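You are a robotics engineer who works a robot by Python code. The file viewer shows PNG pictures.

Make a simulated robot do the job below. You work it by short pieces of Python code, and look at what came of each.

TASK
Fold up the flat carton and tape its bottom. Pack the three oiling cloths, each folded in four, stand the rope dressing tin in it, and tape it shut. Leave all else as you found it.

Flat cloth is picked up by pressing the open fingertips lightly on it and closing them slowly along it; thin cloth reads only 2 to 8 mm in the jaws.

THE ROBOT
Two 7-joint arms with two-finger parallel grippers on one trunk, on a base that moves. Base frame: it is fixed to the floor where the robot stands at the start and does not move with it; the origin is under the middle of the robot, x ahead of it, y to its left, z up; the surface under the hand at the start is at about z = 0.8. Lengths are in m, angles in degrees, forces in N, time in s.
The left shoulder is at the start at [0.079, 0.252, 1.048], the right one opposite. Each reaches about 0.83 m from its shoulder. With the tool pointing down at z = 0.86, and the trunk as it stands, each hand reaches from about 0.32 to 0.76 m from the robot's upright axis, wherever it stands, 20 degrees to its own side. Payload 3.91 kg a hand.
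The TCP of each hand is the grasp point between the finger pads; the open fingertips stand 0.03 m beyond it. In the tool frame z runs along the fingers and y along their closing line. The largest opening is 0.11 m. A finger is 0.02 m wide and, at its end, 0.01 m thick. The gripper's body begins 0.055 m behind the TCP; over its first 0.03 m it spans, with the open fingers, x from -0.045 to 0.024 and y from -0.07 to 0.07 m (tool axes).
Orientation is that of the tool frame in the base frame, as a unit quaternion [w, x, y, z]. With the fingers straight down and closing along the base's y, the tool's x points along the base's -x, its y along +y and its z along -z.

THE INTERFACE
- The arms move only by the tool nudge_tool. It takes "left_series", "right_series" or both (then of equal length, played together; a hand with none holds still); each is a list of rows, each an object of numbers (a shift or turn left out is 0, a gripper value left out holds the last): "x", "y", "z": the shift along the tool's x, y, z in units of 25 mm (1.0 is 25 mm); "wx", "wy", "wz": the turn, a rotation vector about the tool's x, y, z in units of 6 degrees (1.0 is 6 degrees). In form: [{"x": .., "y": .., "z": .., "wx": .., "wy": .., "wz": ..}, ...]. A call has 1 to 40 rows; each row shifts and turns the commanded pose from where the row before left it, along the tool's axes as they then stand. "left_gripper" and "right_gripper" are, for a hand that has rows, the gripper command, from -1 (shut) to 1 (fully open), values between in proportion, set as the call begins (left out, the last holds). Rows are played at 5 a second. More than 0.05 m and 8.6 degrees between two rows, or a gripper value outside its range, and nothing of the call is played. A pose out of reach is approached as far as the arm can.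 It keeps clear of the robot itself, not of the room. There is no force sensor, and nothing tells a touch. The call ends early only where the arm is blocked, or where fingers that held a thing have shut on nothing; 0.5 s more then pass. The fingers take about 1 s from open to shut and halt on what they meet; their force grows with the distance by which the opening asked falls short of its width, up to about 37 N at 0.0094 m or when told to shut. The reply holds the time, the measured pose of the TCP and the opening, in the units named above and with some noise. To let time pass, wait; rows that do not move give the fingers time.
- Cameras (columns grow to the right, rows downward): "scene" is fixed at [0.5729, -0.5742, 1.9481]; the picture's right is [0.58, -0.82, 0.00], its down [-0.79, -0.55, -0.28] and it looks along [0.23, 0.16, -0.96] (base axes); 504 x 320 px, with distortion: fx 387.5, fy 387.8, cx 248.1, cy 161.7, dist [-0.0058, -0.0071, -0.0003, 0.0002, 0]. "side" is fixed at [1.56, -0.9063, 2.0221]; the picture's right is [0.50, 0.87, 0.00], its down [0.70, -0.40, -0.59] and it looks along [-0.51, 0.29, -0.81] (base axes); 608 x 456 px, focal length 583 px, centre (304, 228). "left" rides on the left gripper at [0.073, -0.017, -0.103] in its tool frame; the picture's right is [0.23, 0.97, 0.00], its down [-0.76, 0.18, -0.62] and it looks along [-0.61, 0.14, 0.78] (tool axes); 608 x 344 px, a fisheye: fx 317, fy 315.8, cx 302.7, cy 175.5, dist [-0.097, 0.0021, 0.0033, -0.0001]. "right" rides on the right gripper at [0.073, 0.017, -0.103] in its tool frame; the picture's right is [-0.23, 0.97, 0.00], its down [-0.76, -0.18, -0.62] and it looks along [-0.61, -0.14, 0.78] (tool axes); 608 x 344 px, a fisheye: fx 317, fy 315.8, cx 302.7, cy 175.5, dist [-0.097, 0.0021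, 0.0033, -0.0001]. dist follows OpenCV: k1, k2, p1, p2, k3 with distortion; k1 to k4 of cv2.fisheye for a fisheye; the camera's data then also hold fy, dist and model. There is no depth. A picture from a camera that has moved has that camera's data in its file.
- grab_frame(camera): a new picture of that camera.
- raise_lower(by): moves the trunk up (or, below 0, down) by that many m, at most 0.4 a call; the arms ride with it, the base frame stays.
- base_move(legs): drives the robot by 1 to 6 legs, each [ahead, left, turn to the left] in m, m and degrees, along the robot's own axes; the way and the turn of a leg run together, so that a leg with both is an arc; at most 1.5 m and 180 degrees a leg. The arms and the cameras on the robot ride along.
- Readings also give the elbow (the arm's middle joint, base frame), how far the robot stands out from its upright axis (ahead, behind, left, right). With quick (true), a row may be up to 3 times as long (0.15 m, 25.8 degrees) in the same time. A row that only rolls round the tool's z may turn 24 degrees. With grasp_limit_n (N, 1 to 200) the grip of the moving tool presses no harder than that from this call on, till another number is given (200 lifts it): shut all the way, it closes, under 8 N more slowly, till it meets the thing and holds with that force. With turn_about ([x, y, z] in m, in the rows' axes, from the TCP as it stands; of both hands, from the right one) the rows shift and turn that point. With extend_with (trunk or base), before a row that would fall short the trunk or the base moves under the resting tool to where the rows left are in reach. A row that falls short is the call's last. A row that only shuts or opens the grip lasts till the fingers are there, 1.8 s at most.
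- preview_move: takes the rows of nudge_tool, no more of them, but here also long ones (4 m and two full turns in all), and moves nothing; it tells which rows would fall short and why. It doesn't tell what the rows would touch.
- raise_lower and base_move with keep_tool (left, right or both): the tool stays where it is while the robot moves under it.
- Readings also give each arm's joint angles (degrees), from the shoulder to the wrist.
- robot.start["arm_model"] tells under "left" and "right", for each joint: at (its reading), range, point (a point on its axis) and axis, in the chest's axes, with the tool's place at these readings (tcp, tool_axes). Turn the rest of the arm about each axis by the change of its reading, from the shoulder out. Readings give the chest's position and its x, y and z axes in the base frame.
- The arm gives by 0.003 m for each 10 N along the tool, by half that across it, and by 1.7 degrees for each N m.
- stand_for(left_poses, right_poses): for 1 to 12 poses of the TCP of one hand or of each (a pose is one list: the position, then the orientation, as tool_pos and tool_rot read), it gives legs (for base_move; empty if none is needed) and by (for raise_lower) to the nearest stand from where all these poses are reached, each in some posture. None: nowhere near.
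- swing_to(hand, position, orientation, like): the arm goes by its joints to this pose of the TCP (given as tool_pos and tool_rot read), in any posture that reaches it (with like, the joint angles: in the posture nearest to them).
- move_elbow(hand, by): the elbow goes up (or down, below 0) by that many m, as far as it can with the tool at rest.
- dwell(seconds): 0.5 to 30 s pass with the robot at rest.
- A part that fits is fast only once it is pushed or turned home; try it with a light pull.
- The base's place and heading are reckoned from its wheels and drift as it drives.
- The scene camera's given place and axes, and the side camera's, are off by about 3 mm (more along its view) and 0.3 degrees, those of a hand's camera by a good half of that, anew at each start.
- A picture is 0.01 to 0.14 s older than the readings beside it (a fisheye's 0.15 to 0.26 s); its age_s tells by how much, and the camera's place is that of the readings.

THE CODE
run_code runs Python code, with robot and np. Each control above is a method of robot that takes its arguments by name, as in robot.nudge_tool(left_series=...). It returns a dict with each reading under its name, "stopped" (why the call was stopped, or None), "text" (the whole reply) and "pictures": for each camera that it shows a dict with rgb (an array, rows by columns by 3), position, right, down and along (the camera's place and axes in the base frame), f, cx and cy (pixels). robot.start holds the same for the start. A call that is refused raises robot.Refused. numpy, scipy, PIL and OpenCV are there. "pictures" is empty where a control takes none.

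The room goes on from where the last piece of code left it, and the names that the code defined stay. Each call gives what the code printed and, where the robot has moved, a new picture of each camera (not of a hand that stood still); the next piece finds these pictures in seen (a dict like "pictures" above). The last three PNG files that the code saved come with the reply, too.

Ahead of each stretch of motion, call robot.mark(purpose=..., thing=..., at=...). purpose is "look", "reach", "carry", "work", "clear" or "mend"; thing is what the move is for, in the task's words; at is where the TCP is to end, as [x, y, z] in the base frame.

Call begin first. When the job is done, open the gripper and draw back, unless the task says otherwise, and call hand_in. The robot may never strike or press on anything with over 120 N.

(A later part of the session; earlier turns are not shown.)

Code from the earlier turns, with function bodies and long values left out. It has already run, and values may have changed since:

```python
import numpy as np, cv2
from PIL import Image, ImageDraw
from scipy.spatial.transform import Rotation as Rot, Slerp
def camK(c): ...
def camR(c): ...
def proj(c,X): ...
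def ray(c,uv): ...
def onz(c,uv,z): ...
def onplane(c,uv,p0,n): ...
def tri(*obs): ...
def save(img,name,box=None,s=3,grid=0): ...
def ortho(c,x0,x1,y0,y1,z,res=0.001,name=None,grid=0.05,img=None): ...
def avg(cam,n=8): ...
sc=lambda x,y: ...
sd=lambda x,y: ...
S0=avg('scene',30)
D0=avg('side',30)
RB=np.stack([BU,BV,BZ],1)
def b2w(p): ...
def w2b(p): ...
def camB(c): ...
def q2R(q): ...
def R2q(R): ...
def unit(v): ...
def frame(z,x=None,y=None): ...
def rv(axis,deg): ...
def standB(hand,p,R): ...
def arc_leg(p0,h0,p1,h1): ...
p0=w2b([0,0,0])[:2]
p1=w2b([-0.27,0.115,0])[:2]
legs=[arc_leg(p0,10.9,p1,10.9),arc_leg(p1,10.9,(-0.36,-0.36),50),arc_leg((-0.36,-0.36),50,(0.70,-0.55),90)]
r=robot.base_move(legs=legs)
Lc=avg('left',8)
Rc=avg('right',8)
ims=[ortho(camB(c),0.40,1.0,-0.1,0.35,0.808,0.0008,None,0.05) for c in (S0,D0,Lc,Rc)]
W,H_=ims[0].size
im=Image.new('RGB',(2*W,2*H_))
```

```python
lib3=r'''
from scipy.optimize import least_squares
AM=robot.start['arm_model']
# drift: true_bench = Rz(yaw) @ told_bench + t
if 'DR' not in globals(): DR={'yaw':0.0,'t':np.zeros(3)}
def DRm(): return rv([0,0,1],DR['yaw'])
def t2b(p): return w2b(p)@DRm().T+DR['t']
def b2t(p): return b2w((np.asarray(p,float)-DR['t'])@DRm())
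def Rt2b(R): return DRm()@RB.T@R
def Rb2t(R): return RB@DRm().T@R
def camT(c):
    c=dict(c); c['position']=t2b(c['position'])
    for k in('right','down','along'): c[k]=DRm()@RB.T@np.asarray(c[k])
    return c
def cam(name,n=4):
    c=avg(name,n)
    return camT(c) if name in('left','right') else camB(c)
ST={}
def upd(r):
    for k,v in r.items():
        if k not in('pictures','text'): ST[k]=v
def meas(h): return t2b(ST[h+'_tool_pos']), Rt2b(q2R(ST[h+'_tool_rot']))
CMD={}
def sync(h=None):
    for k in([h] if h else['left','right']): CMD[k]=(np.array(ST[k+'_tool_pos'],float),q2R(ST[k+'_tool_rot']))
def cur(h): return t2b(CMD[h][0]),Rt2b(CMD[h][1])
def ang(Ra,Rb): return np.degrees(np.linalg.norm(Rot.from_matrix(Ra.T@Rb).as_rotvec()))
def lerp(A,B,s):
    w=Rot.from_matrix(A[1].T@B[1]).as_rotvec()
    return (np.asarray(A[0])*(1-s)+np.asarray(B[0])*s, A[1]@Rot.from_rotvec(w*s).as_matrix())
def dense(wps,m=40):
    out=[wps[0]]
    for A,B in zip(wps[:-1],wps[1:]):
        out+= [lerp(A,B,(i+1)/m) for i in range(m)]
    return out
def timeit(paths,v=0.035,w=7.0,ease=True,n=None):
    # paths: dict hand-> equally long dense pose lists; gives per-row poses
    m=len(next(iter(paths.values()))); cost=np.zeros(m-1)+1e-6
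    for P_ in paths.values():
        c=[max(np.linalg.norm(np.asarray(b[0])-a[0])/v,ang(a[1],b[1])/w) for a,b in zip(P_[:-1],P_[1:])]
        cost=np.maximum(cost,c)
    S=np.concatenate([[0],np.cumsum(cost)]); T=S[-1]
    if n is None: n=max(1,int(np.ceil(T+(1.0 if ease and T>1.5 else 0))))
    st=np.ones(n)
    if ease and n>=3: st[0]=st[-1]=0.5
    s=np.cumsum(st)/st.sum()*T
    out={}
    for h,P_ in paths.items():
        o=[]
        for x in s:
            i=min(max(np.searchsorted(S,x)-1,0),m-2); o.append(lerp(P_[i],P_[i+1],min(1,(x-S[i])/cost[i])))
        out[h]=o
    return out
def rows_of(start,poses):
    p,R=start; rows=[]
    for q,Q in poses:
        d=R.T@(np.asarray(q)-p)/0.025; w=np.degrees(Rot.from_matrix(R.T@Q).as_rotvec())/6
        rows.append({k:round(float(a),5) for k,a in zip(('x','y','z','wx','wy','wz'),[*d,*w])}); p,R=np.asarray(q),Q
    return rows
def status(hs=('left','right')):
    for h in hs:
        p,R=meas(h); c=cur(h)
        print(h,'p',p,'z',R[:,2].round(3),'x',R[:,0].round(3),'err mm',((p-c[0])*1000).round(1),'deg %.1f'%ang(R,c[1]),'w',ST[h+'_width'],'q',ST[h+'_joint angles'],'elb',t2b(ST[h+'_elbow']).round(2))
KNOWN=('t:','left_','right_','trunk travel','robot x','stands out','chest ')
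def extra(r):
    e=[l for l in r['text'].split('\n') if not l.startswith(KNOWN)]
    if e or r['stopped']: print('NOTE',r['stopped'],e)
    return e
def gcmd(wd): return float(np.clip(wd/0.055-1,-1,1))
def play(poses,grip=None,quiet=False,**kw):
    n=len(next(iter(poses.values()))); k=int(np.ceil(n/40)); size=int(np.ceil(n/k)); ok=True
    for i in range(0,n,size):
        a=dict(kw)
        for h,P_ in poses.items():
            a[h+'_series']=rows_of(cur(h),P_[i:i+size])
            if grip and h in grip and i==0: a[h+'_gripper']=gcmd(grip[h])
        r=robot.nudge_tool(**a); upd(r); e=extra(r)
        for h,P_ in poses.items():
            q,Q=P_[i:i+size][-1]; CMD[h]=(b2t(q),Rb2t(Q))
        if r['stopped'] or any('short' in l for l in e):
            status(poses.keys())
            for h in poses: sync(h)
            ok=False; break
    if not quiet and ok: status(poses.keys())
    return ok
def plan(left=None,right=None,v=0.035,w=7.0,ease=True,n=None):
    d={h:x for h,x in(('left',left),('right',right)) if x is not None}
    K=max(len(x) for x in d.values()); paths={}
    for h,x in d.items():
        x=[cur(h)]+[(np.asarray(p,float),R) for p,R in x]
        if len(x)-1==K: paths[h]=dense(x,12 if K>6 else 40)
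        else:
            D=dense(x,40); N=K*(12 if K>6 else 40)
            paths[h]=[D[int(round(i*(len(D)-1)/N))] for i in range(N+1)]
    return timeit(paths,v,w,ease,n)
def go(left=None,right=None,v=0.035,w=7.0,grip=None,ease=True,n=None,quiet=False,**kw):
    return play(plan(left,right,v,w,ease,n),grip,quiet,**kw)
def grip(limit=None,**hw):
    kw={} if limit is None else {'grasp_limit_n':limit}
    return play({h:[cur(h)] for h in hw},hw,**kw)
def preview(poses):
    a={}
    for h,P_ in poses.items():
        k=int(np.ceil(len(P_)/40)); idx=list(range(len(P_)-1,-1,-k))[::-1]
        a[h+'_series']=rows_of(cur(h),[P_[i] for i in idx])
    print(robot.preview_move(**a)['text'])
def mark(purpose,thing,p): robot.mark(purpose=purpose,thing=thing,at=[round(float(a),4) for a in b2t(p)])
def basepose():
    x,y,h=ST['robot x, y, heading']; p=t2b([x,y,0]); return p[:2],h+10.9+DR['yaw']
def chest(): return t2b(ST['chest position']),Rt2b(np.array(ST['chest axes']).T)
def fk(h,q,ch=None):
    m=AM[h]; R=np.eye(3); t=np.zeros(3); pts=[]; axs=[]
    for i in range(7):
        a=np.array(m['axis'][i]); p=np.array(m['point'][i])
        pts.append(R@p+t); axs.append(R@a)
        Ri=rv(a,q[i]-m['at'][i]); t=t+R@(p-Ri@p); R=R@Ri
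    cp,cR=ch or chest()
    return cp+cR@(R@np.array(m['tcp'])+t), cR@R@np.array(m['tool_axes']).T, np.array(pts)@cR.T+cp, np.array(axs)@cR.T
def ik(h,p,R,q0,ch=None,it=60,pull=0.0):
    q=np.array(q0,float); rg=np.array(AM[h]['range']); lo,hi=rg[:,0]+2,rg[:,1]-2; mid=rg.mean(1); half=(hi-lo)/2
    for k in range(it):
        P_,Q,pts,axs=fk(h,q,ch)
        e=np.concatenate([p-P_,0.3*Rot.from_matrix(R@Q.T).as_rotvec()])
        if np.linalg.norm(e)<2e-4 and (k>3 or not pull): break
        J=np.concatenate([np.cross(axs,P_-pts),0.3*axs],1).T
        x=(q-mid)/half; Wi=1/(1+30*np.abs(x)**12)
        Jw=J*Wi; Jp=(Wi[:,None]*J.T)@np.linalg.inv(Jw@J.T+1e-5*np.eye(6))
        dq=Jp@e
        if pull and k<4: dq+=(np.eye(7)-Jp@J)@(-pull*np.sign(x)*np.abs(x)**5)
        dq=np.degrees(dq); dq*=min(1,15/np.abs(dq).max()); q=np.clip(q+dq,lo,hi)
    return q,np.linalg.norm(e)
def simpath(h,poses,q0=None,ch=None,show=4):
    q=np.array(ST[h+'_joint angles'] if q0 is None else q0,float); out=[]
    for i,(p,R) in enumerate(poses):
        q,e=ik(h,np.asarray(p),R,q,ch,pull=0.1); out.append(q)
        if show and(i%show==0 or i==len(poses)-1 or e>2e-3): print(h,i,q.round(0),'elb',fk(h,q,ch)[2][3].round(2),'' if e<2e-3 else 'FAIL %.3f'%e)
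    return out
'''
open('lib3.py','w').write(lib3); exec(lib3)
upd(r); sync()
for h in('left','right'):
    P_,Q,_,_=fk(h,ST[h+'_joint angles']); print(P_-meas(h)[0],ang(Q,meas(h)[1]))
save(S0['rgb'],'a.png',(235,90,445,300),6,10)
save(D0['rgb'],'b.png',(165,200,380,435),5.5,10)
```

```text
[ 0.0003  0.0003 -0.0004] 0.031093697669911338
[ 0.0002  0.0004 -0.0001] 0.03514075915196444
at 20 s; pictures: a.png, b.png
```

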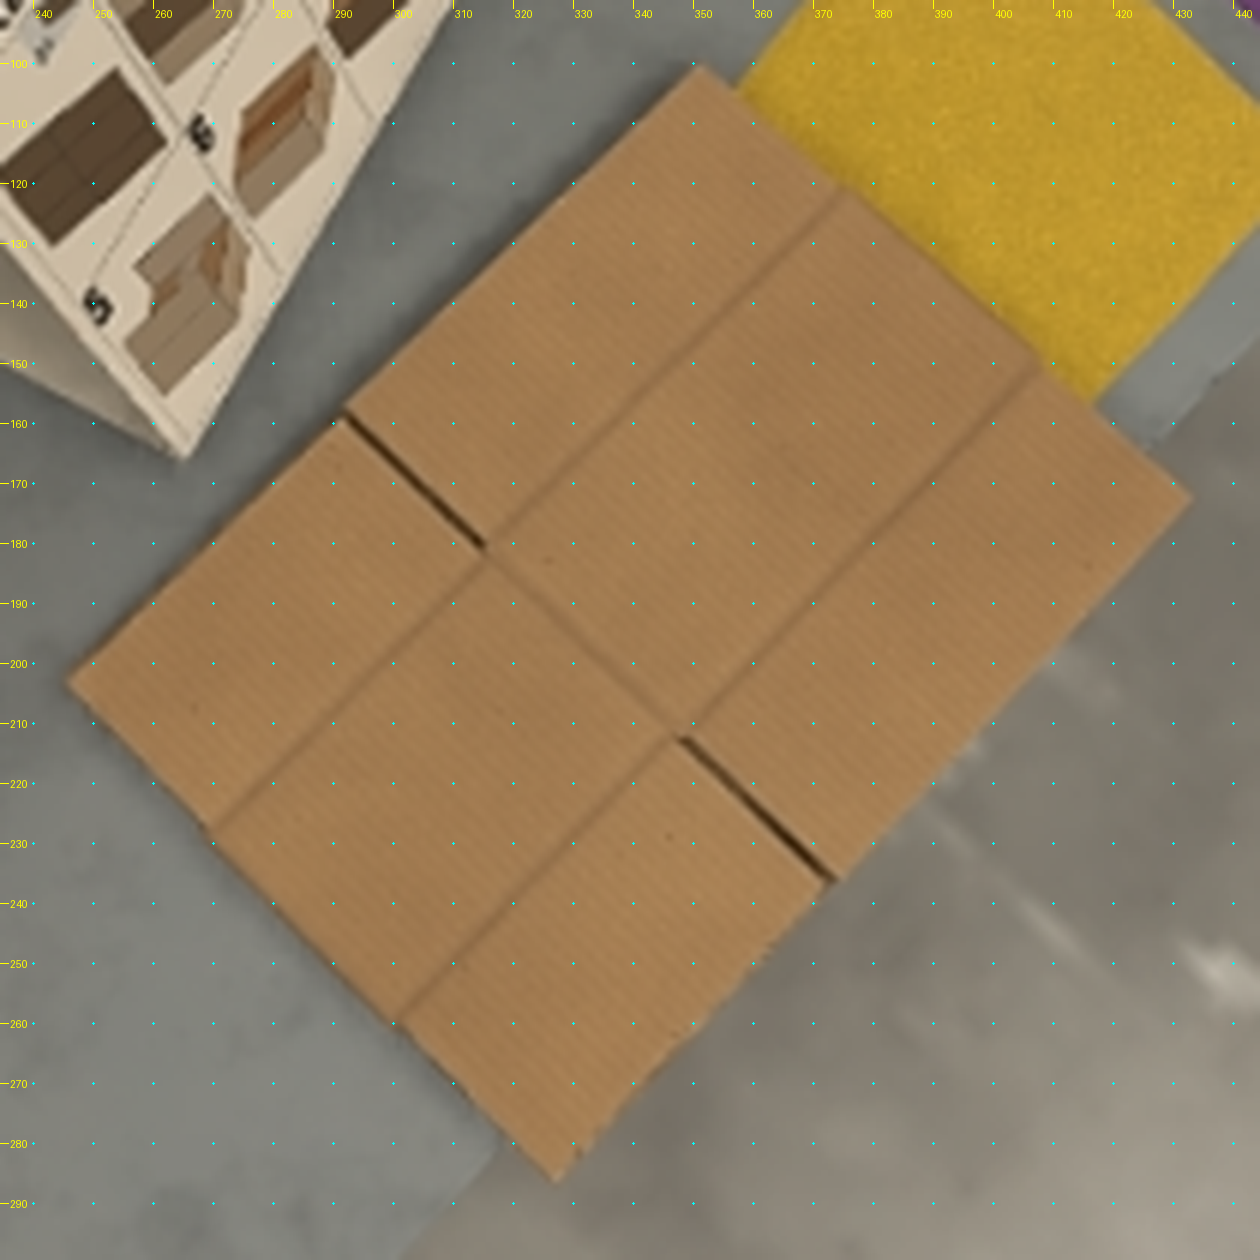

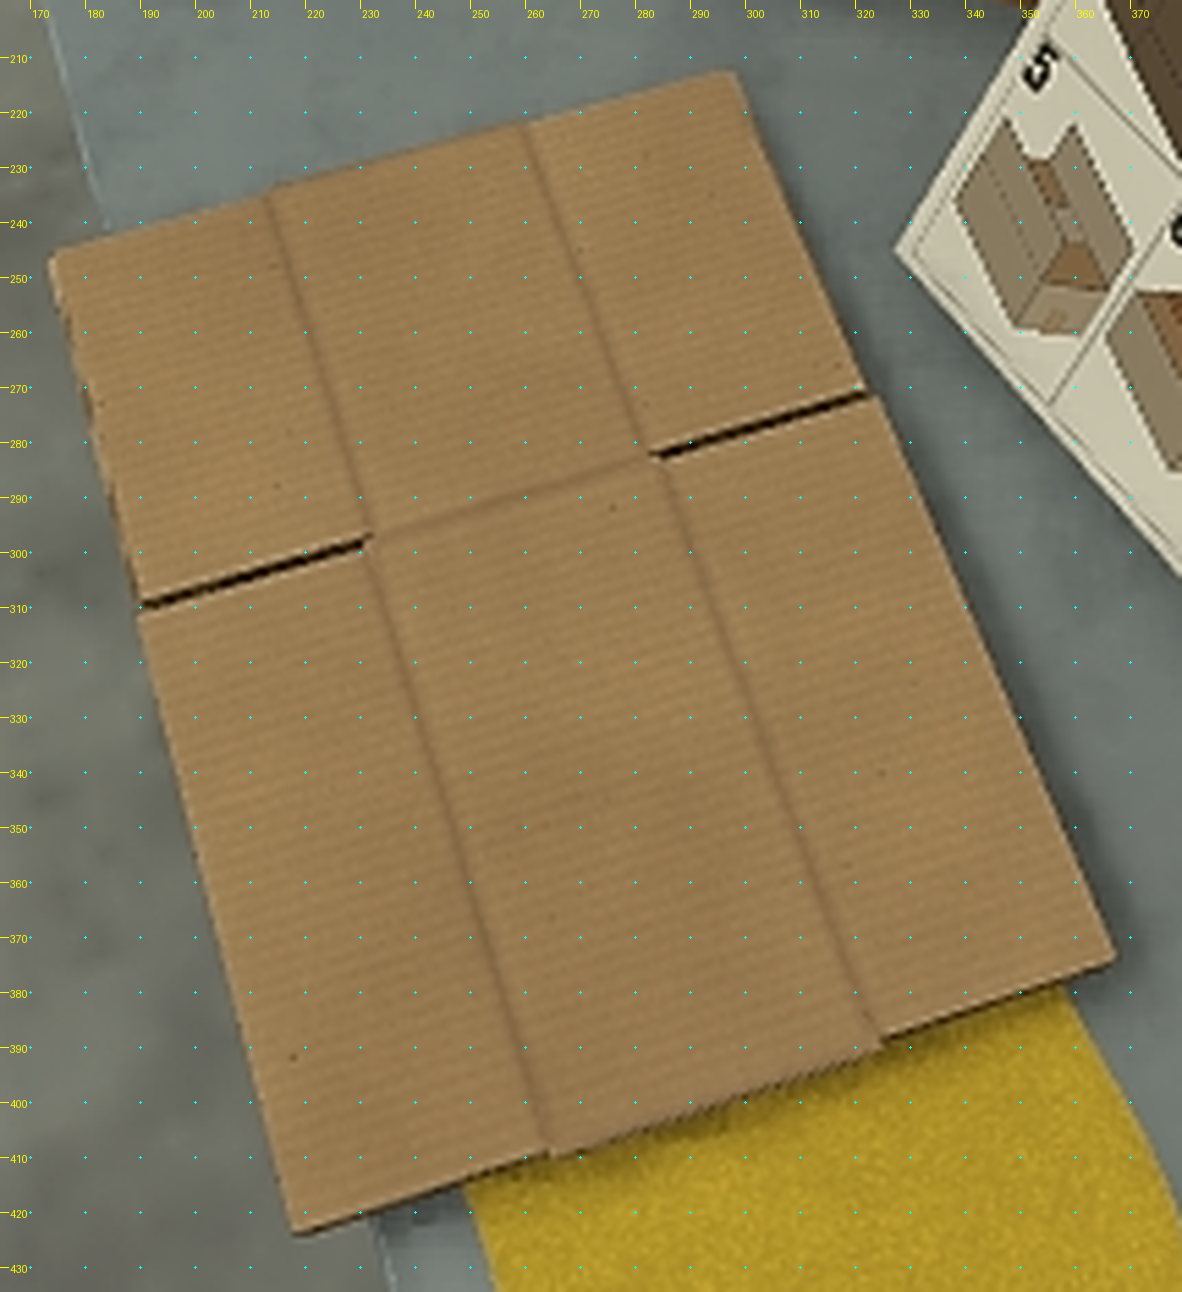

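```python
s6=lambda x,y:(235+x/6-.5,90+y/6-.5); d5=lambda x,y:(165+x/5.5-.5,200+y/5.5-.5)
obs={
'FLtopW':dict(S=s6(556,1178),D=d5(56,250),L=(412,69.5)),
'FR':dict(S=s6(1194,497),D=d5(293,1234),R=(387.5,88.5)),
'BR':dict(S=s6(701,63),D=d5(1116,957),L=(38,222)),
'BL':dict(S=s6(65,682),D=d5(735,70),R=(583,216)),
'slotF':dict(S=s6(838,877),D=d5(137,614),L=(162.7,14.7),R=(574,77.5)),
'slotFi':dict(S=s6(680,736),D=d5(370,540),R=(564.7,143)),
'slotBi':dict(S=s6(486,549),D=d5(652,457),R=(545,205)),
'crFR':dict(S=s6(1040,361),D=d5(549,1153),R=(392,171.5)),
'crFL':dict(S=s6(399,1021),D=d5(266,193),L=(374,165)),
'spA':dict(S=s6(669,836),D=d5(277,486),L=(202.5,102)),
'spB':dict(S=s6(1088,567),D=d5(294,1057),R=(451,96.5)),
}
def pert(c,x):
    c=dict(c); Q=Rot.from_rotvec(x[3:6]).as_matrix(); c['position']=c['position']+x[:3]
    for k in('right','down','along'): c[k]=Q@c[k]
    return c
SB,DB=camB(S0),camB(D0)
names=list(obs)
X0=np.array([tri((SB,obs[k]['S']),(DB,obs[k]['D']))[0] for k in names])
def res(x):
    DR['yaw']=x[0]; DR['t']=np.array([x[1],x[2],0])
    e=x[3:27].reshape(4,6); X=x[27:].reshape(-1,3)
    cs=dict(S=pert(SB,e[0]),D=pert(DB,e[1]),L=pert(camT(Lc),e[2]),R=pert(camT(Rc),e[3]))
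    out=[(proj(cs[c],X[i])[0]-uv)/0.4 for i,k in enumerate(names) for c,uv in obs[k].items()]
    sg=np.array([[.002]*3+[.003]*3]*2+[[.0025]*3+[.004]*3]*2)
    return np.concatenate(out+[(e/sg).ravel()])
sol=least_squares(res,np.concatenate([[0,0.014,-0.023],np.zeros(24),X0.ravel()]),x_scale='jac')
rr=res(sol.x); print(np.abs(rr).max(),np.sqrt((rr**2).mean()),DR)
print(sol.x[3:27].reshape(4,6))
for k,X,x0 in zip(names,sol.x[27:].reshape(-1,3),X0): print(k,X,x0)
print(basepose()); status()
RR=frame(rv([0,0,1],20)@[0,1,0],x=[1,0,0]); RL=frame(rv([0,0,1],-20)@[0,1,0],x=[-1,0,0])
pl=plan(left=[([0.57,-0.09,0.81],RL)],right=[([0.78,-0.09,0.83],RR)])
simpath('left',pl['left']); simpath('right',pl['right']); preview(pl)
```

```text
1.6190344549150382 0.5624975571956247 {'yaw': np.float64(-1.03596156580607), 't': array([ 0.0146, -0.0136,  0.    ])}
[[ 0.0003 -0.0004  0.0009 -0.0013 -0.0019 -0.0033]
 [-0.0003  0.0004 -0.0003  0.0001  0.0005  0.0023]
 [ 0.0004 -0.0009 -0.0003 -0.0002 -0.0006  0.0022]
 [-0.0004  0.0009 -0.0006  0.0017  0.0009 -0.003 ]]
FLtopW [ 0.4662 -0.0266  0.8138] [ 0.4638 -0.0255  0.81  ]
FR [ 0.9375 -0.0314  0.8142] [ 0.9372 -0.0292  0.81  ]
BR [0.9375 0.3016 0.8156] [0.9366 0.3051 0.8093]
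BL [0.4637 0.3008 0.808 ] [0.4617 0.3036 0.8035]
slotF [ 0.6636 -0.0306  0.8162] [ 0.6625 -0.028   0.813 ]
slotFi [0.6612 0.0713 0.818 ] [0.659  0.0725 0.8119]
slotBi [0.6599 0.1986 0.8156] [0.659  0.2016 0.8115]
crFR [0.9394 0.0687 0.8127] [0.9382 0.071  0.8076]
crFL [0.463  0.0717 0.8108] [0.4625 0.0741 0.808 ]
spA [0.6207 0.0407 0.8157] [0.6192 0.0423 0.8104]
spB [ 0.8713 -0.015   0.8154] [ 0.8704 -0.0136  0.8098]
(array([ 0.6907, -0.5189]), np.float64(91.36403843419393))
left p [ 0.5477 -0.0043  0.9356] z [-0.001 -0.002 -1.   ] x [ 0.009 -1.     0.002] err mm [0. 0. 0.] deg 0.0 w 0.1098 q [127.8, 32.5, -82.9, 99.6, 95.6, -98.9, 67.4] elb [ 0.28 -0.15  1.08]
right p [ 1.0067 -0.0809  0.9754] z [ 0.    -0.003 -1.   ] x [ 0.014 -1.     0.003] err mm [0. 0. 0.] deg 0.0 w 0.1098 q [149.7, 66.1, -99.7, 118.5, -73.5, 97.9, -127.2] elb [ 1.23 -0.28  1.11]
left 0 [134.  33. -91. 102.  97. -94.  66.] elb [ 0.28 -0.15  1.1 ] 
left 4 [ 139.   31. -102.  119.   78.  -89.   66.] elb [ 0.29 -0.16  1.12] 
left 8 [ 139.   28. -112.  132.   51.  -93.   68.] elb [ 0.3  -0.15  1.12] 
left 12 [ 133.   24. -126.  140.   18. -103.   63.] elb [ 0.32 -0.13  1.08] 
left 16 [  96.   41. -110.  139.  -34.  -93.   18.] elb [ 0.24 -0.21  0.91] 
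left 19 [  84.   49. -106.  135.  -54.  -74.   11.] elb [ 0.21 -0.27  0.89] 
right 0 [ 147.   66.  -97.  121.  -76.   98. -127.] elb [ 1.23 -0.28  1.11] 
right 4 [ 143.   60.  -97.  137.  -99.   94. -124.] elb [ 1.21 -0.25  1.11] 
right 6 [ 143.   55. -103.  142. -113.   94. -122.] elb [ 1.2  -0.23  1.11] FAIL 0.013
right 7 [ 143.   52. -107.  142. -121.   95. -120.] elb [ 1.19 -0.21  1.12] FAIL 0.034
right 8 [ 143.   49. -111.  142. -128.   95. -119.] elb [ 1.17 -0.2   1.12] FAIL 0.052
right 9 [ 144.   45. -117.  142. -137.   97. -117.] elb [ 1.16 -0.19  1.12] FAIL 0.067
right 10 [ 145.   40. -123.  142. -144.   98. -114.] elb [ 1.13 -0.17  1.13] FAIL 0.076
right 11 [ 146.   33. -130.  142. -152.  100. -111.] elb [ 1.1  -0.16  1.14] FAIL 0.079
right 12 [ 148.   25. -137.  142. -158.  102. -106.] elb [ 1.06 -0.14  1.16] FAIL 0.076
right 13 [ 149.   16. -144.  142. -162.  104. -100.] elb [ 1.01 -0.13  1.17] FAIL 0.067
right 14 [ 148.    8. -145.  142. -162.  108.  -97.] elb [ 0.97 -0.12  1.16] FAIL 0.055
right 15 [ 147.   -0. -145.  142. -162.  111.  -94.] elb [ 0.92 -0.12  1.16] FAIL 0.056
right 16 [ 147.   -9. -145.  142. -162.  113.  -90.] elb [ 0.87 -0.13  1.15] FAIL 0.078
right 17 [ 147.  -19. -145.  142. -162.  113.  -85.] elb [ 0.81 -0.14  1.15] FAIL 0.124
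right 18 [ 146.  -21. -145.  142. -162.  113.  -86.] elb [ 0.8  -0.15  1.14] FAIL 0.139
right 19 [ 145.  -21. -145.  141. -162.  113.  -87.] elb [ 0.8  -0.15  1.14] FAIL 0.143
right hand would fall short: row 8, 9, 10, 11, 12, 13, 14, 15, 16, 17, 18, 19 (row 8: joint 4 at its end (1 is at the shoulder); short by 0.012 m and 6.0 degrees; another posture of the arm reaches the last pose; with extend_with the robot looks for a place from which the rows are in reach)
at 20 s; pictures: scene, side
```

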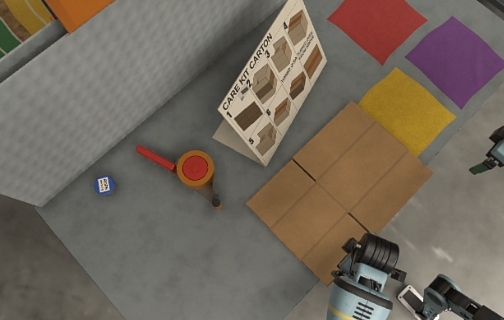

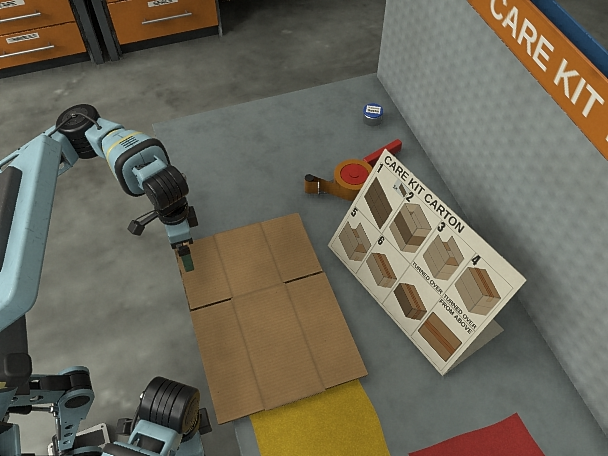

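```python
DR['yaw']=float(sol.x[0]); DR['t']=np.array([sol.x[1],sol.x[2],0])
E0=sol.x[3:27].reshape(4,6)
mark('reach','flat carton',[0.76,-0.03,0.815])
r=robot.raise_lower(by=0.18,keep_tool='both'); upd(r); print(r['text']); sync(); status(); print(chest())
```

```text
t: 23.6
left_tool_pos: [0.7492, -0.7434, 0.9343]
left_tool_rot: [-0.001, -0.648, 0.762, 0.0]
left_width: 0.1098
left_joint angles: [95.9, 26.6, -98.1, 83.5, 84.5, -78.1, 57.7]
left_elbow: [0.4862, -0.889, 1.1909]
right_tool_pos: [1.1888, -0.8975, 0.9739]
right_tool_rot: [-0.001, -0.647, 0.762, -0.002]
right_width: 0.1098
right_joint angles: [115.5, 58.2, -118.2, 109.1, -89.6, 71.3, -130.4]
right_elbow: [1.353, -1.1379, 1.2641]
trunk travel left (down, up): [-0.489, 0.025]
robot x, y, heading: [0.8024, -1.2748, 81.5]
stands out: [0.56, 0.28, 0.45, 0.6]
chest position: [0.8052, -1.2698, 1.2405]
chest axes: [[0.1513, 0.9613, -0.2304], [-0.9878, 0.1555, 0.0], [0.0358, 0.2276, 0.9731]]
left p [ 0.5471 -0.0046  0.9343] z [-0.001 -0.002 -1.   ] x [ 0.011 -1.     0.002] err mm [0. 0. 0.] deg 0.0 w 0.1098 q [95.9, 26.6, -98.1, 83.5, 84.5, -78.1, 57.7] elb [ 0.31 -0.19  1.19]
right p [ 1.0066 -0.0811  0.9739] z [ 0.002 -0.004 -1.   ] x [ 0.009 -1.     0.004] err mm [0. 0. 0.] deg 0.0 w 0.1098 q [115.5, 58.2, -118.2, 109.1, -89.6, 71.3, -130.4] elb [ 1.21 -0.29  1.26]
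(array([ 0.6925, -0.5136,  1.2405]), array([[-0.0156, -0.9998, -0.0037],
       [ 0.973 , -0.016 ,  0.2304],
       [-0.2304,  0.    ,  0.9731]]))
at 24 s; pictures: scene, side
```

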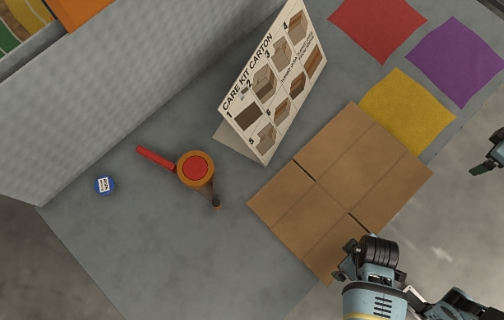

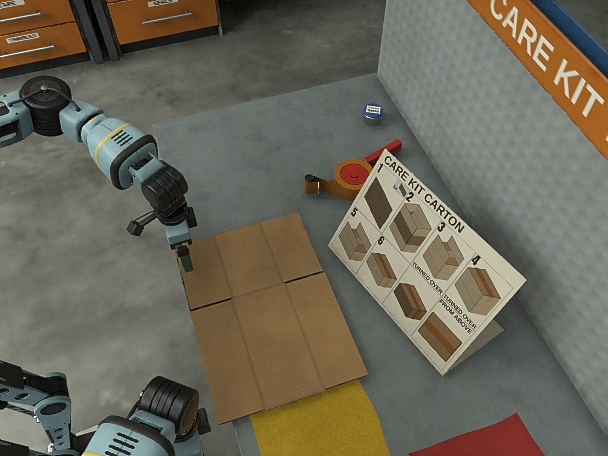

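```python
RR=frame(rv([0,0,1],15)@[0,1,0],x=[1,0,0]); RL=frame(rv([0,0,1],-15)@[0,1,0],x=[-1,0,0])
pl=plan(left=[lerp(cur('left'),(np.array([0.57,-0.14,0.84]),RL),0.7),([0.575,-0.09,0.80],RL)],right=[lerp(cur('right'),(np.array([0.80,-0.12,0.85]),RR),0.7),([0.765,-0.09,0.828],RR)],v=0.04,w=8)
ql=simpath('left',pl['left'],show=6)[-1]; qr=simpath('right',pl['right'],show=6)[-1]; preview(pl)
gl=np.array([0.59,-0.035,0.803]); gr=np.array([0.75,-0.02,0.814])
opn=[(gr+0.195*np.array([np.cos(t)-1,0,np.sin(t)-0.05]),RR) for t in np.radians(np.arange(5,120,10))]
print('open'); qs=simpath('right',opn,qr,show=2); qr=qs[9]; g2=gr+np.array([-0.195,0,0.185])
c0=np.array([0.603,0.135,0.90])
for h,g,R0,q in(('left',gl,RL,ql),('right',g2,RR,qr)):
    ps=[]
    for s in np.linspace(0,1,10):
        Q=rv([1,0,0],-90*s); c=c0*(1-s)+np.array([0.62,-0.02,1.0])*s+[0,0,0.06*np.sin(np.pi*s)]
        ps.append((c+Q@(g-c0),Q@R0))
    print('stand'); simpath(h,ps,q,show=3)
```

```text
left 0 [ 96.  27. -99.  86.  81. -78.  58.] elb [ 0.31 -0.19  1.19] 
left 6 [  90.   26. -110.  111.   34.  -87.   64.] elb [ 0.31 -0.2   1.16] 
left 12 [  64.   31. -108.  113.  -28.  -91.   38.] elb [ 0.29 -0.27  1.04] 
left 17 [  49.   31. -103.   89.  -69.  -70.   36.] elb [ 0.29 -0.33  0.99] 
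right 0 [ 111.   59. -113.  111.  -95.   73. -129.] elb [ 1.21 -0.29  1.25] 
right 6 [ 100.   46. -120.  129. -149.   84. -114.] elb [ 1.16 -0.24  1.21] 
right 9 [ 108.   23. -145.  128. -162.   90.  -95.] elb [ 1.05 -0.17  1.24] FAIL 0.009
right 10 [ 106.   17. -145.  127. -162.   95.  -94.] elb [ 1.02 -0.17  1.23] FAIL 0.030
right 11 [ 105.   12. -145.  125. -162.   99.  -93.] elb [ 0.99 -0.16  1.22] FAIL 0.053
right 12 [ 103.    5. -145.  122. -162.  102.  -92.] elb [ 0.95 -0.16  1.21] FAIL 0.076
right 13 [ 101.   -0. -145.  117. -162.  105.  -93.] elb [ 0.92 -0.16  1.2 ] FAIL 0.100
right 14 [  98.   -6. -145.  113. -162.  106.  -94.] elb [ 0.89 -0.16  1.18] FAIL 0.125
right 15 [  96.  -10. -145.  109. -162.  107.  -96.] elb [ 0.86 -0.17  1.17] FAIL 0.151
right 16 [  94.  -14. -145.  104. -162.  107.  -98.] elb [ 0.84 -0.18  1.16] FAIL 0.178
right 17 [  93.  -16. -145.  102. -162.  107. -100.] elb [ 0.83 -0.19  1.16] FAIL 0.192
right hand would fall short: row 11, 12, 13, 14, 15, 16, 17, 18 (row 11: joint 3, 5 at its end (1 is at the shoulder); short by 0.013 m and 7.0 degrees; another posture of the arm reaches the last pose; with extend_with the robot looks for a place from which the rows are in reach)
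open
right 0 [  92.  -13. -145.   88. -162.   94. -103.] elb [ 0.85 -0.18  1.15] FAIL 0.194
right 1 [  98.  -14. -145.   94. -162.   96. -103.] elb [ 0.84 -0.18  1.18] FAIL 0.178
right 2 [ 103.  -15. -145.   99. -162.   96. -104.] elb [ 0.84 -0.17  1.21] FAIL 0.159
right 3 [ 107.  -16. -145.  102. -162.   96. -105.] elb [ 0.83 -0.18  1.23] FAIL 0.137
right 4 [ 110.  -18. -145.  103. -162.   95. -107.] elb [ 0.82 -0.18  1.25] FAIL 0.113
right 5 [ 113.  -19. -145.  102. -162.   94. -109.] elb [ 0.81 -0.18  1.26] FAIL 0.089
right 6 [ 114.  -21. -145.  100. -162.   92. -112.] elb [ 0.8  -0.19  1.27] FAIL 0.063
right 7 [ 114.  -21. -145.   96. -162.   91. -116.] elb [ 0.8  -0.19  1.27] FAIL 0.043
right 8 [ 113.  -21. -145.   91. -162.   89. -120.] elb [ 0.8  -0.19  1.26] FAIL 0.055
right 9 [ 110.  -21. -144.   85. -162.   87. -125.] elb [ 0.8  -0.19  1.25] FAIL 0.083
right 10 [ 105.  -21. -142.   78. -162.   86. -129.] elb [ 0.8  -0.19  1.22] FAIL 0.116
right 11 [ 100.  -21. -141.   70. -162.   84. -133.] elb [ 0.8  -0.19  1.2 ] FAIL 0.160
stand
left 0 [ 52.  27. -99.  81. -67. -63.  38.] elb [ 0.31 -0.31  0.99] 
left 3 [ 63.  41. -85. 136.  -5. -78.  -5.] elb [ 0.24 -0.29  1.06] 
left 6 [ 94.  38. -72. 136.  63. -91.  -1.] elb [ 0.25 -0.22  1.2 ] 
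left 9 [111.  34. -78. 110. 105. -88. -13.] elb [ 0.27 -0.21  1.28] 
stand
right 0 [ 112.  -21. -145.   88. -162.   88. -122.] elb [ 0.8  -0.19  1.26] FAIL 0.070
right 3 [ 136.   -7. -121.   97. -131.   57. -148.] elb [ 0.87 -0.21  1.4 ] 
right 5 [ 139.   -4. -117.   81.  -90.   49. -170.] elb [ 0.89 -0.21  1.41] FAIL 0.068
right 6 [ 125.   -2.  -99.   69.  -90.   65. -170.] elb [ 0.9  -0.18  1.36] FAIL 0.146
right 7 [ 117.   -6.  -87.   55.  -90.   76. -170.] elb [ 0.87 -0.17  1.32] FAIL 0.205
right 8 [ 113.  -13.  -79.   36.  -90.   85. -170.] elb [ 0.83 -0.18  1.29] FAIL 0.265
right 9 [ 111.  -20.  -72.   17.  -90.   90. -170.] elb [ 0.8  -0.19  1.28] FAIL 0.330
at 24 s; pictures: scene, side
```

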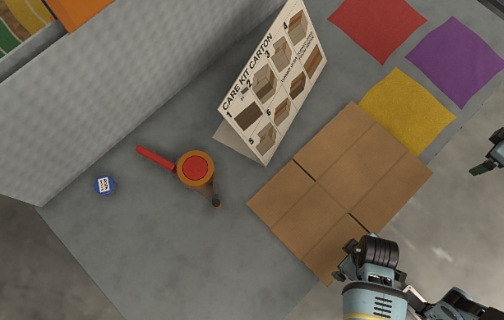

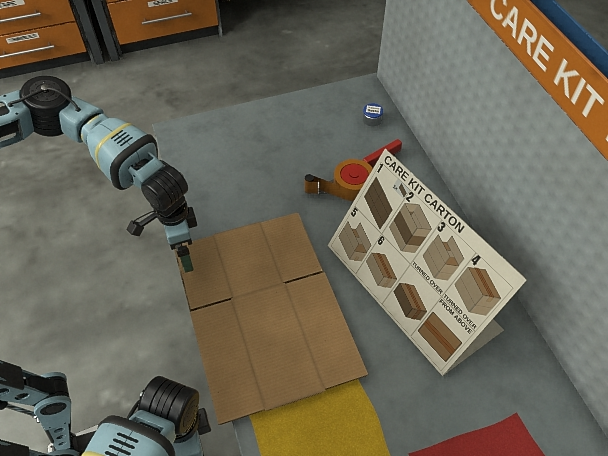

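```python
pt=np.array([0.785,-0.15,0.87])
qt,e=ik('right',pt,RR,[55,35,-103,100,-60,-75,36],pull=0.1); print(qt,e)
q0=np.array(ST['right_joint angles'])
for s in np.linspace(0,1,11):
    P_,Q,pts,_=fk('right',q0*(1-s)+qt*s); print(round(s,1),'tip',P_+0.03*Q[:,2],'z',Q[:,2].round(2),'wr',pts[5].round(2))
qr,e=ik('right',np.array([0.765,-0.09,0.828]),RR,qt,pull=0.1); print(qr,e)
qs=simpath('right',opn,qr,show=2); qr=qs[9]
ps=[]
for s in np.linspace(0,1,10):
    Q=rv([1,0,0],-90*s); c=c0*(1-s)+np.array([0.62,-0.04,1.0])*s+[0,0,0.06*np.sin(np.pi*s)]
    ps.append((c+Q@(g2-c0),Q@RR))
_=simpath('right',ps,qr,show=3)
```

```text
[  47.9846   36.3556 -103.7357  110.9023  -66.3429  -79.0133   19.7794] 4.96568788004327e-05
0.0 tip [ 1.0061 -0.0808  0.9446] z [ 0. -0. -1.] wr [ 1.01 -0.08  1.16]
0.1 tip [ 0.9378 -0.0802  0.911 ] z [-0.23  0.03 -0.97] wr [ 0.99 -0.09  1.12]
0.2 tip [ 0.8719 -0.0845  0.8901] z [-0.45  0.07 -0.89] wr [ 0.97 -0.1   1.09]
0.3 tip [ 0.8128 -0.0905  0.8811] z [-0.64  0.12 -0.76] wr [ 0.95 -0.12  1.05]
0.4 tip [ 0.7644 -0.0953  0.8815] z [-0.78  0.19 -0.6 ] wr [ 0.94 -0.14  1.01]
0.5 tip [ 0.7296 -0.0975  0.8875] z [-0.86  0.3  -0.42] wr [ 0.92 -0.16  0.98]
0.6 tip [ 0.7103 -0.097   0.8946] z [-0.87  0.43 -0.25] wr [ 0.9  -0.19  0.95]
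0.7 tip [ 0.7069 -0.0955  0.8986] z [-0.81  0.58 -0.11] wr [ 0.88 -0.22  0.92]
0.8 tip [ 0.7186 -0.0961  0.8964] z [-0.68  0.74 -0.02] wr [ 0.87 -0.26  0.9 ]
0.9 tip [ 0.7431 -0.1032  0.8866] z [-0.49  0.87  0.02] wr [ 0.85 -0.3   0.88]
1.0 tip [ 0.7773 -0.121   0.87  ] z [-0.26  0.97 -0.  ] wr [ 0.83 -0.33  0.87]
[ 48.778   29.0513 -99.9415  94.254  -65.2194 -71.7247  27.301 ] 2.763583424929364e-05
right 0 [ 52.  23. -96.  81. -63. -64.  32.] elb [ 1.04 -0.29  0.99] 
right 2 [ 53.  26. -91.  94. -57. -63.  19.] elb [ 1.06 -0.29  1.  ] 
right 4 [ 55.  22. -86. 100. -50. -65.   7.] elb [ 1.04 -0.28  1.  ] 
right 6 [ 56.  13. -83.  99. -46. -68.  -2.] elb [ 0.99 -0.26  0.99] 
right 8 [ 56.   2. -81.  91. -45. -68.  -5.] elb [ 0.92 -0.26  0.99] 
right 10 [ 58.  -9. -83.  76. -46. -68.  -1.] elb [ 0.86 -0.26  1.01] 
right 11 [ 60. -16. -88.  66. -45. -68.   5.] elb [ 0.82 -0.26  1.02] 
right 0 [ 56.  -1. -81.  88. -46. -68.  -5.] elb [ 0.91 -0.26  1.  ] 
right 3 [ 75.  -6. -61.  98.   5. -91. -27.] elb [ 0.88 -0.2   1.09] 
right 6 [102.  -5. -65.  73.  57. -90. -23.] elb [ 0.88 -0.16  1.24] 
right 9 [114. -21. -90.  13. 108. -89. -52.] elb [ 0.79 -0.2   1.29] FAIL 0.036
at 24 s; pictures: none, as the robot has not moved
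```

```python
def swing(h,p,R,like=None):
    kw={} if like is None else {'like':[float(a) for a in like]}
    r=robot.swing_to(hand=h,position=[float(a) for a in b2t(p)],orientation=R2q(Rb2t(R)),**kw); upd(r); extra(r)
    CMD[h]=(b2t(p),Rb2t(R)); status([h])
mark('reach','flat carton',[0.765,-0.09,0.828])
swing('right',pt,RR,qt)
go(left=[lerp(cur('left'),(np.array([0.57,-0.14,0.84]),RL),0.7),([0.575,-0.09,0.812],RL)],right=[([0.765,-0.09,0.828],RR)],v=0.04,w=8,grip={'left':0.04,'right':0.04})
Lc=cam('left',8); Rc=cam('right',8)
save(Lc['rgb'],'a.png',None,2.5,20); save(Rc['rgb'],'b.png',None,2.5,20)
```

```text
right p [ 0.7845 -0.1503  0.8699] z [-0.257  0.966  0.002] x [ 0.966  0.257 -0.003] err mm [-0.5 -0.3 -0.1] deg 0.2 w 0.1098 q [48.8, 35.9, -105.1, 110.6, -65.8, -80.1, 20.5] elb [ 1.11 -0.33  1.  ]
NOTE None ["left joints allow a turn about the tool's z of: [220.0, -140.0]", "right joints allow a turn about the tool's z of: [150.0, -220.0]"]
left p [ 0.5756 -0.0905  0.8137] z [ 0.262  0.965 -0.002] x [-0.965  0.262  0.004] err mm [ 0.6 -0.5  1.7] deg 0.3 w 0.0407 q [72.5, 20.9, -137.5, 92.5, -47.6, -90.9, 47.1] elb [ 0.34 -0.24  1.05]
right p [ 0.7648 -0.0903  0.828 ] z [-0.256  0.967  0.001] x [ 0.967  0.256 -0.001] err mm [-0.2 -0.3  0. ] deg 0.2 w 0.0403 q [50.5, 28.5, -102.6, 93.9, -63.9, -73.7, 28.4] elb [ 1.07 -0.31  0.99]
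at 32 s; pictures: scene, right, left, side, a.png, b.png
```

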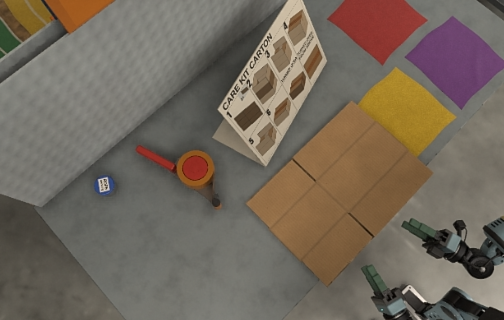

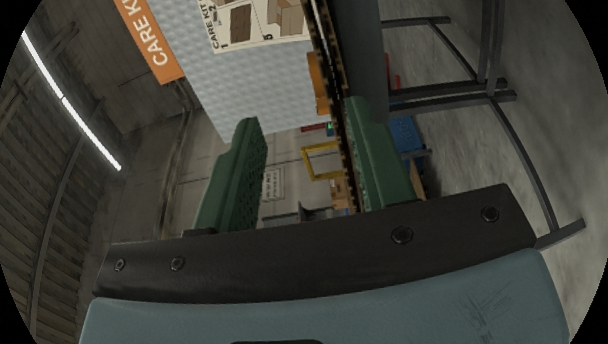

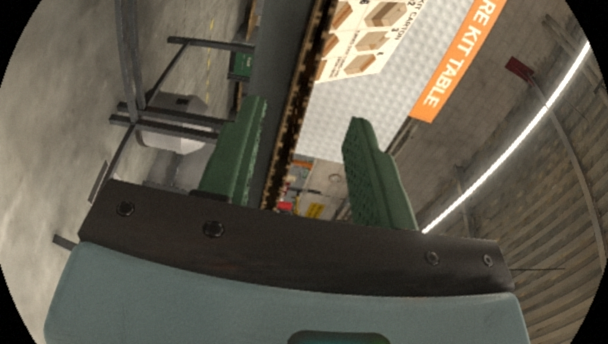

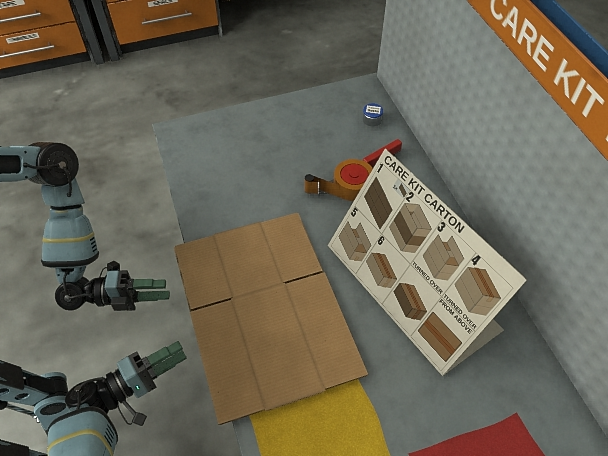

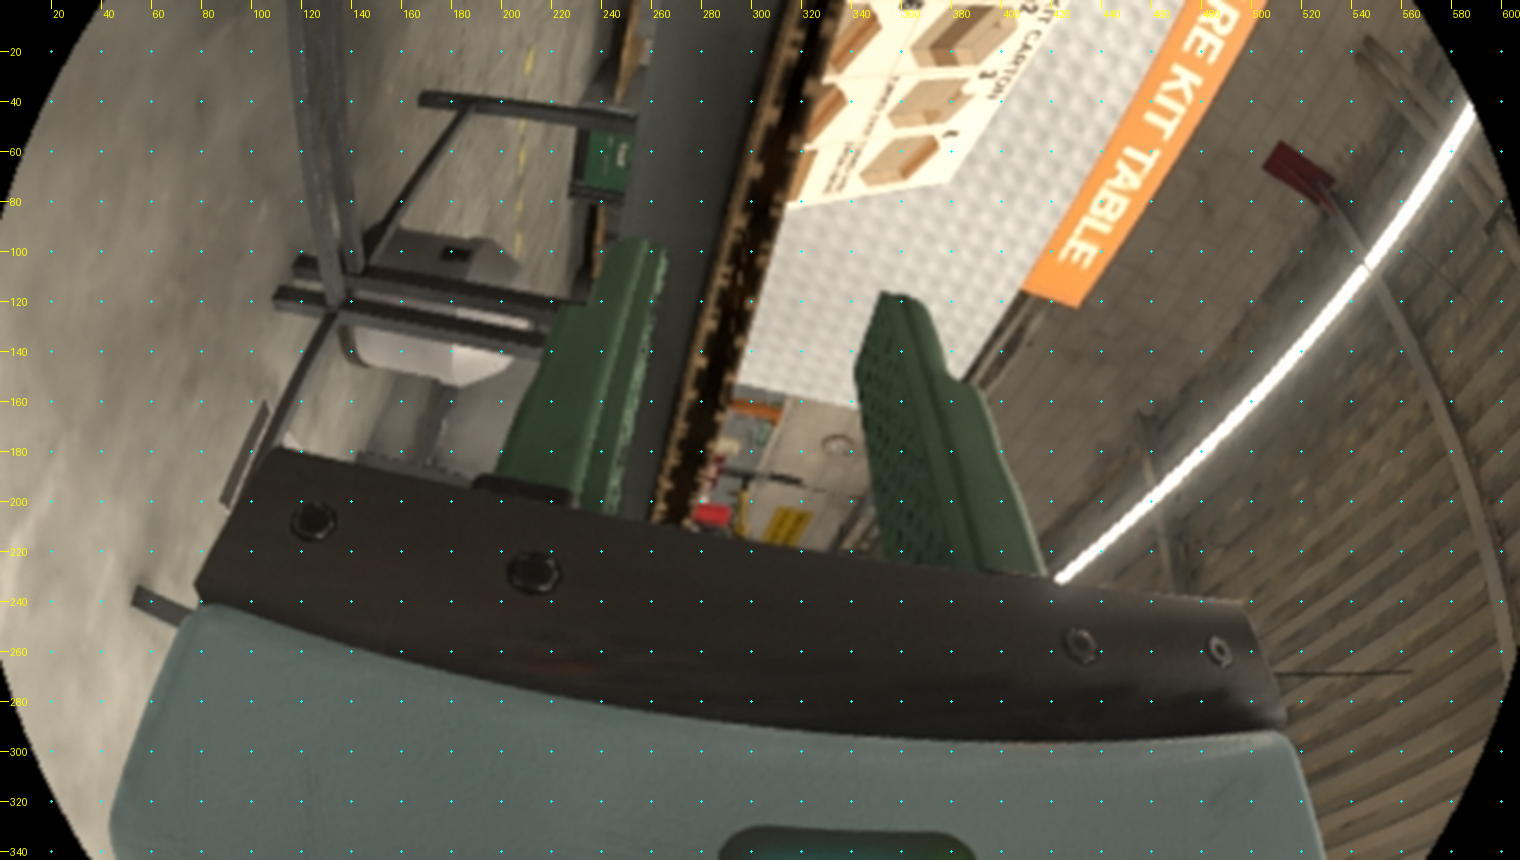

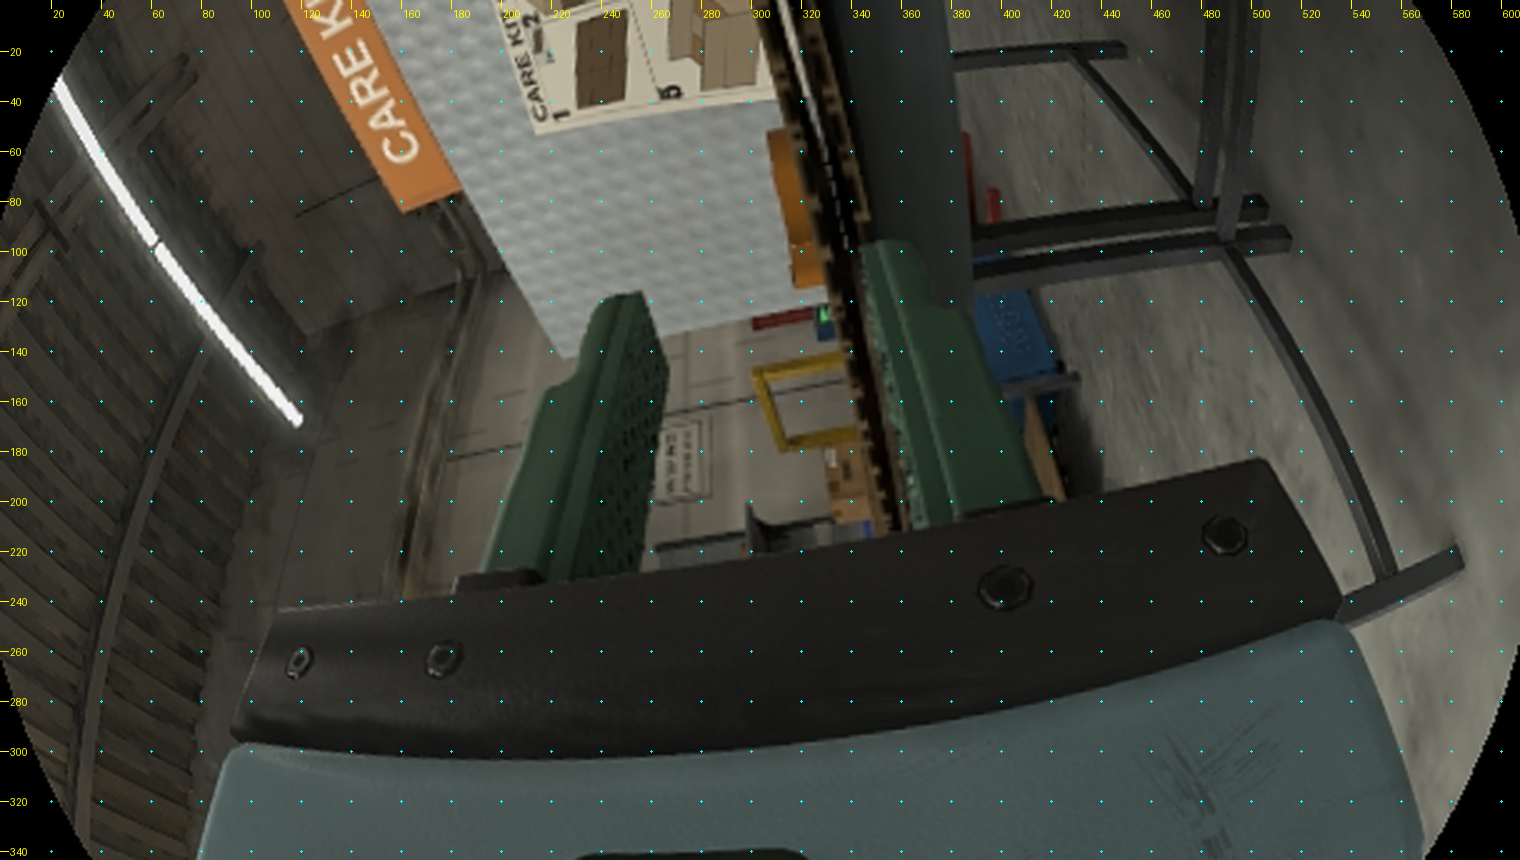

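```python
lib4=r'''
def planeview(c,o,ex,ey,x0,x1,y0,y1,res,grid=0.01,gain=1.0,gamma=1.0,gy=None):
    xs=np.arange(x0,x1,res); ys=np.arange(y1,y0,-res); X,Y=np.meshgrid(xs,ys)
    Pw=np.asarray(o,float)+X.reshape(-1,1)*np.asarray(ex,float)+Y.reshape(-1,1)*np.asarray(ey,float)
    uv=proj(c,Pw).astype(np.float32)
    im=cv2.remap(np.asarray(c['rgb'],np.float32),uv[:,0].reshape(X.shape),uv[:,1].reshape(X.shape),cv2.INTER_CUBIC)
    im=255*np.clip(im*gain/255,0,1)**gamma
    im=Image.fromarray(im.astype(np.uint8)); d=ImageDraw.Draw(im); gy=gy or grid
    for x in np.arange(np.ceil(x0/grid)*grid,x1,grid):
        u=(x-x0)/res; d.text((u+2,2),'%.2f'%x,fill=(255,255,0))
        for y in np.arange(np.ceil(y0/gy)*gy,y1,gy):
            v=(y1-y)/res; d.line([u-2,v,u+2,v],fill=(0,255,255))
    for y in np.arange(np.ceil(y0/gy)*gy,y1,gy): d.text((2,(y1-y)/res-5),'%.3f'%y,fill=(255,255,0))
    return im
def stack(ims,name,horiz=False):
    if horiz:
        im=Image.new('RGB',(sum(a.width for a in ims),max(a.height for a in ims))); x=0
        for a in ims: im.paste(a,(x,0)); x+=a.width
    else:
        im=Image.new('RGB',(max(a.width for a in ims),sum(a.height for a in ims))); y=0
        for a in ims: im.paste(a,(0,y)); y+=a.height
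    im.save(name)
def zoom(c,center,r,s,segs=None,grid=10,gamma=1.0,pts=None):
    # crop of radius r px round a 3D point, with 3D segments drawn in
    uv=proj(c,center)[0] if len(center)==3 else center
    rx,ry=(r,r) if np.isscalar(r) else r
    x0,y0=int(uv[0]-rx),int(uv[1]-ry)
    img=255*(np.clip(c['rgb'],0,255)/255)**gamma
    im=save(img,'/tmp/z.png',(x0,y0,x0+2*rx,y0+2*ry),s,grid); d=ImageDraw.Draw(im)
    for a,b in (segs or []):
        q=(proj(c,np.linspace(a,b,12))-[x0-.5,y0-.5])*s; d.line([tuple(x) for x in q],fill=(255,0,255))
    for a in (pts if pts is not None else []):
        q=(proj(c,a)[0]-[x0-.5,y0-.5])*s; d.ellipse([q[0]-3,q[1]-3,q[0]+3,q[1]+3],outline=(255,0,255))
    return im
def fingersegs(h):
    p,R=meas(h); w=ST[h+'_width']/2; S=[]
    for s in(-1,1):
        c=[p+R@np.array([x,s*y,0.03]) for x,y in((-.01,w),(.01,w),(.01,w+.01),(-.01,w+.01))]
        S+=[(c[i],c[(i+1)%4]) for i in range(4)]+[(c[0],c[0]-0.06*R[:,2]),(c[1],c[1]-0.06*R[:,2])]
    return S
'''
open('lib4.py','w').write(lib4); exec(lib4)
lib3=lib3.replace("KNOWN=('t:',","KNOWN=('left joints allow','right joints allow','t:',"); open('lib3.py','w').write(lib3)
KNOWN=('left joints allow','right joints allow')+KNOWN
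a=planeview(Lc,[0,-0.031,0],[1,0,0],[0,0,1],0.54,0.82,0.785,0.835,0.0002,0.02,gamma=0.6,gy=0.005)
b=planeview(Rc,[0,-0.031,0],[1,0,0],[0,0,1],0.54,0.82,0.785,0.835,0.0002,0.02,gamma=0.6,gy=0.005)
stack([a,b],'a.png')
stack([zoom(Lc,(300,120),(100,90),3.7,fingersegs('left'),20,0.7),zoom(Rc,(310,120),(100,90),3.7,fingersegs('right'),20,0.7)],'b.png',True)
```

```text
at 32 s; pictures: a.png, z.png, b.png
```

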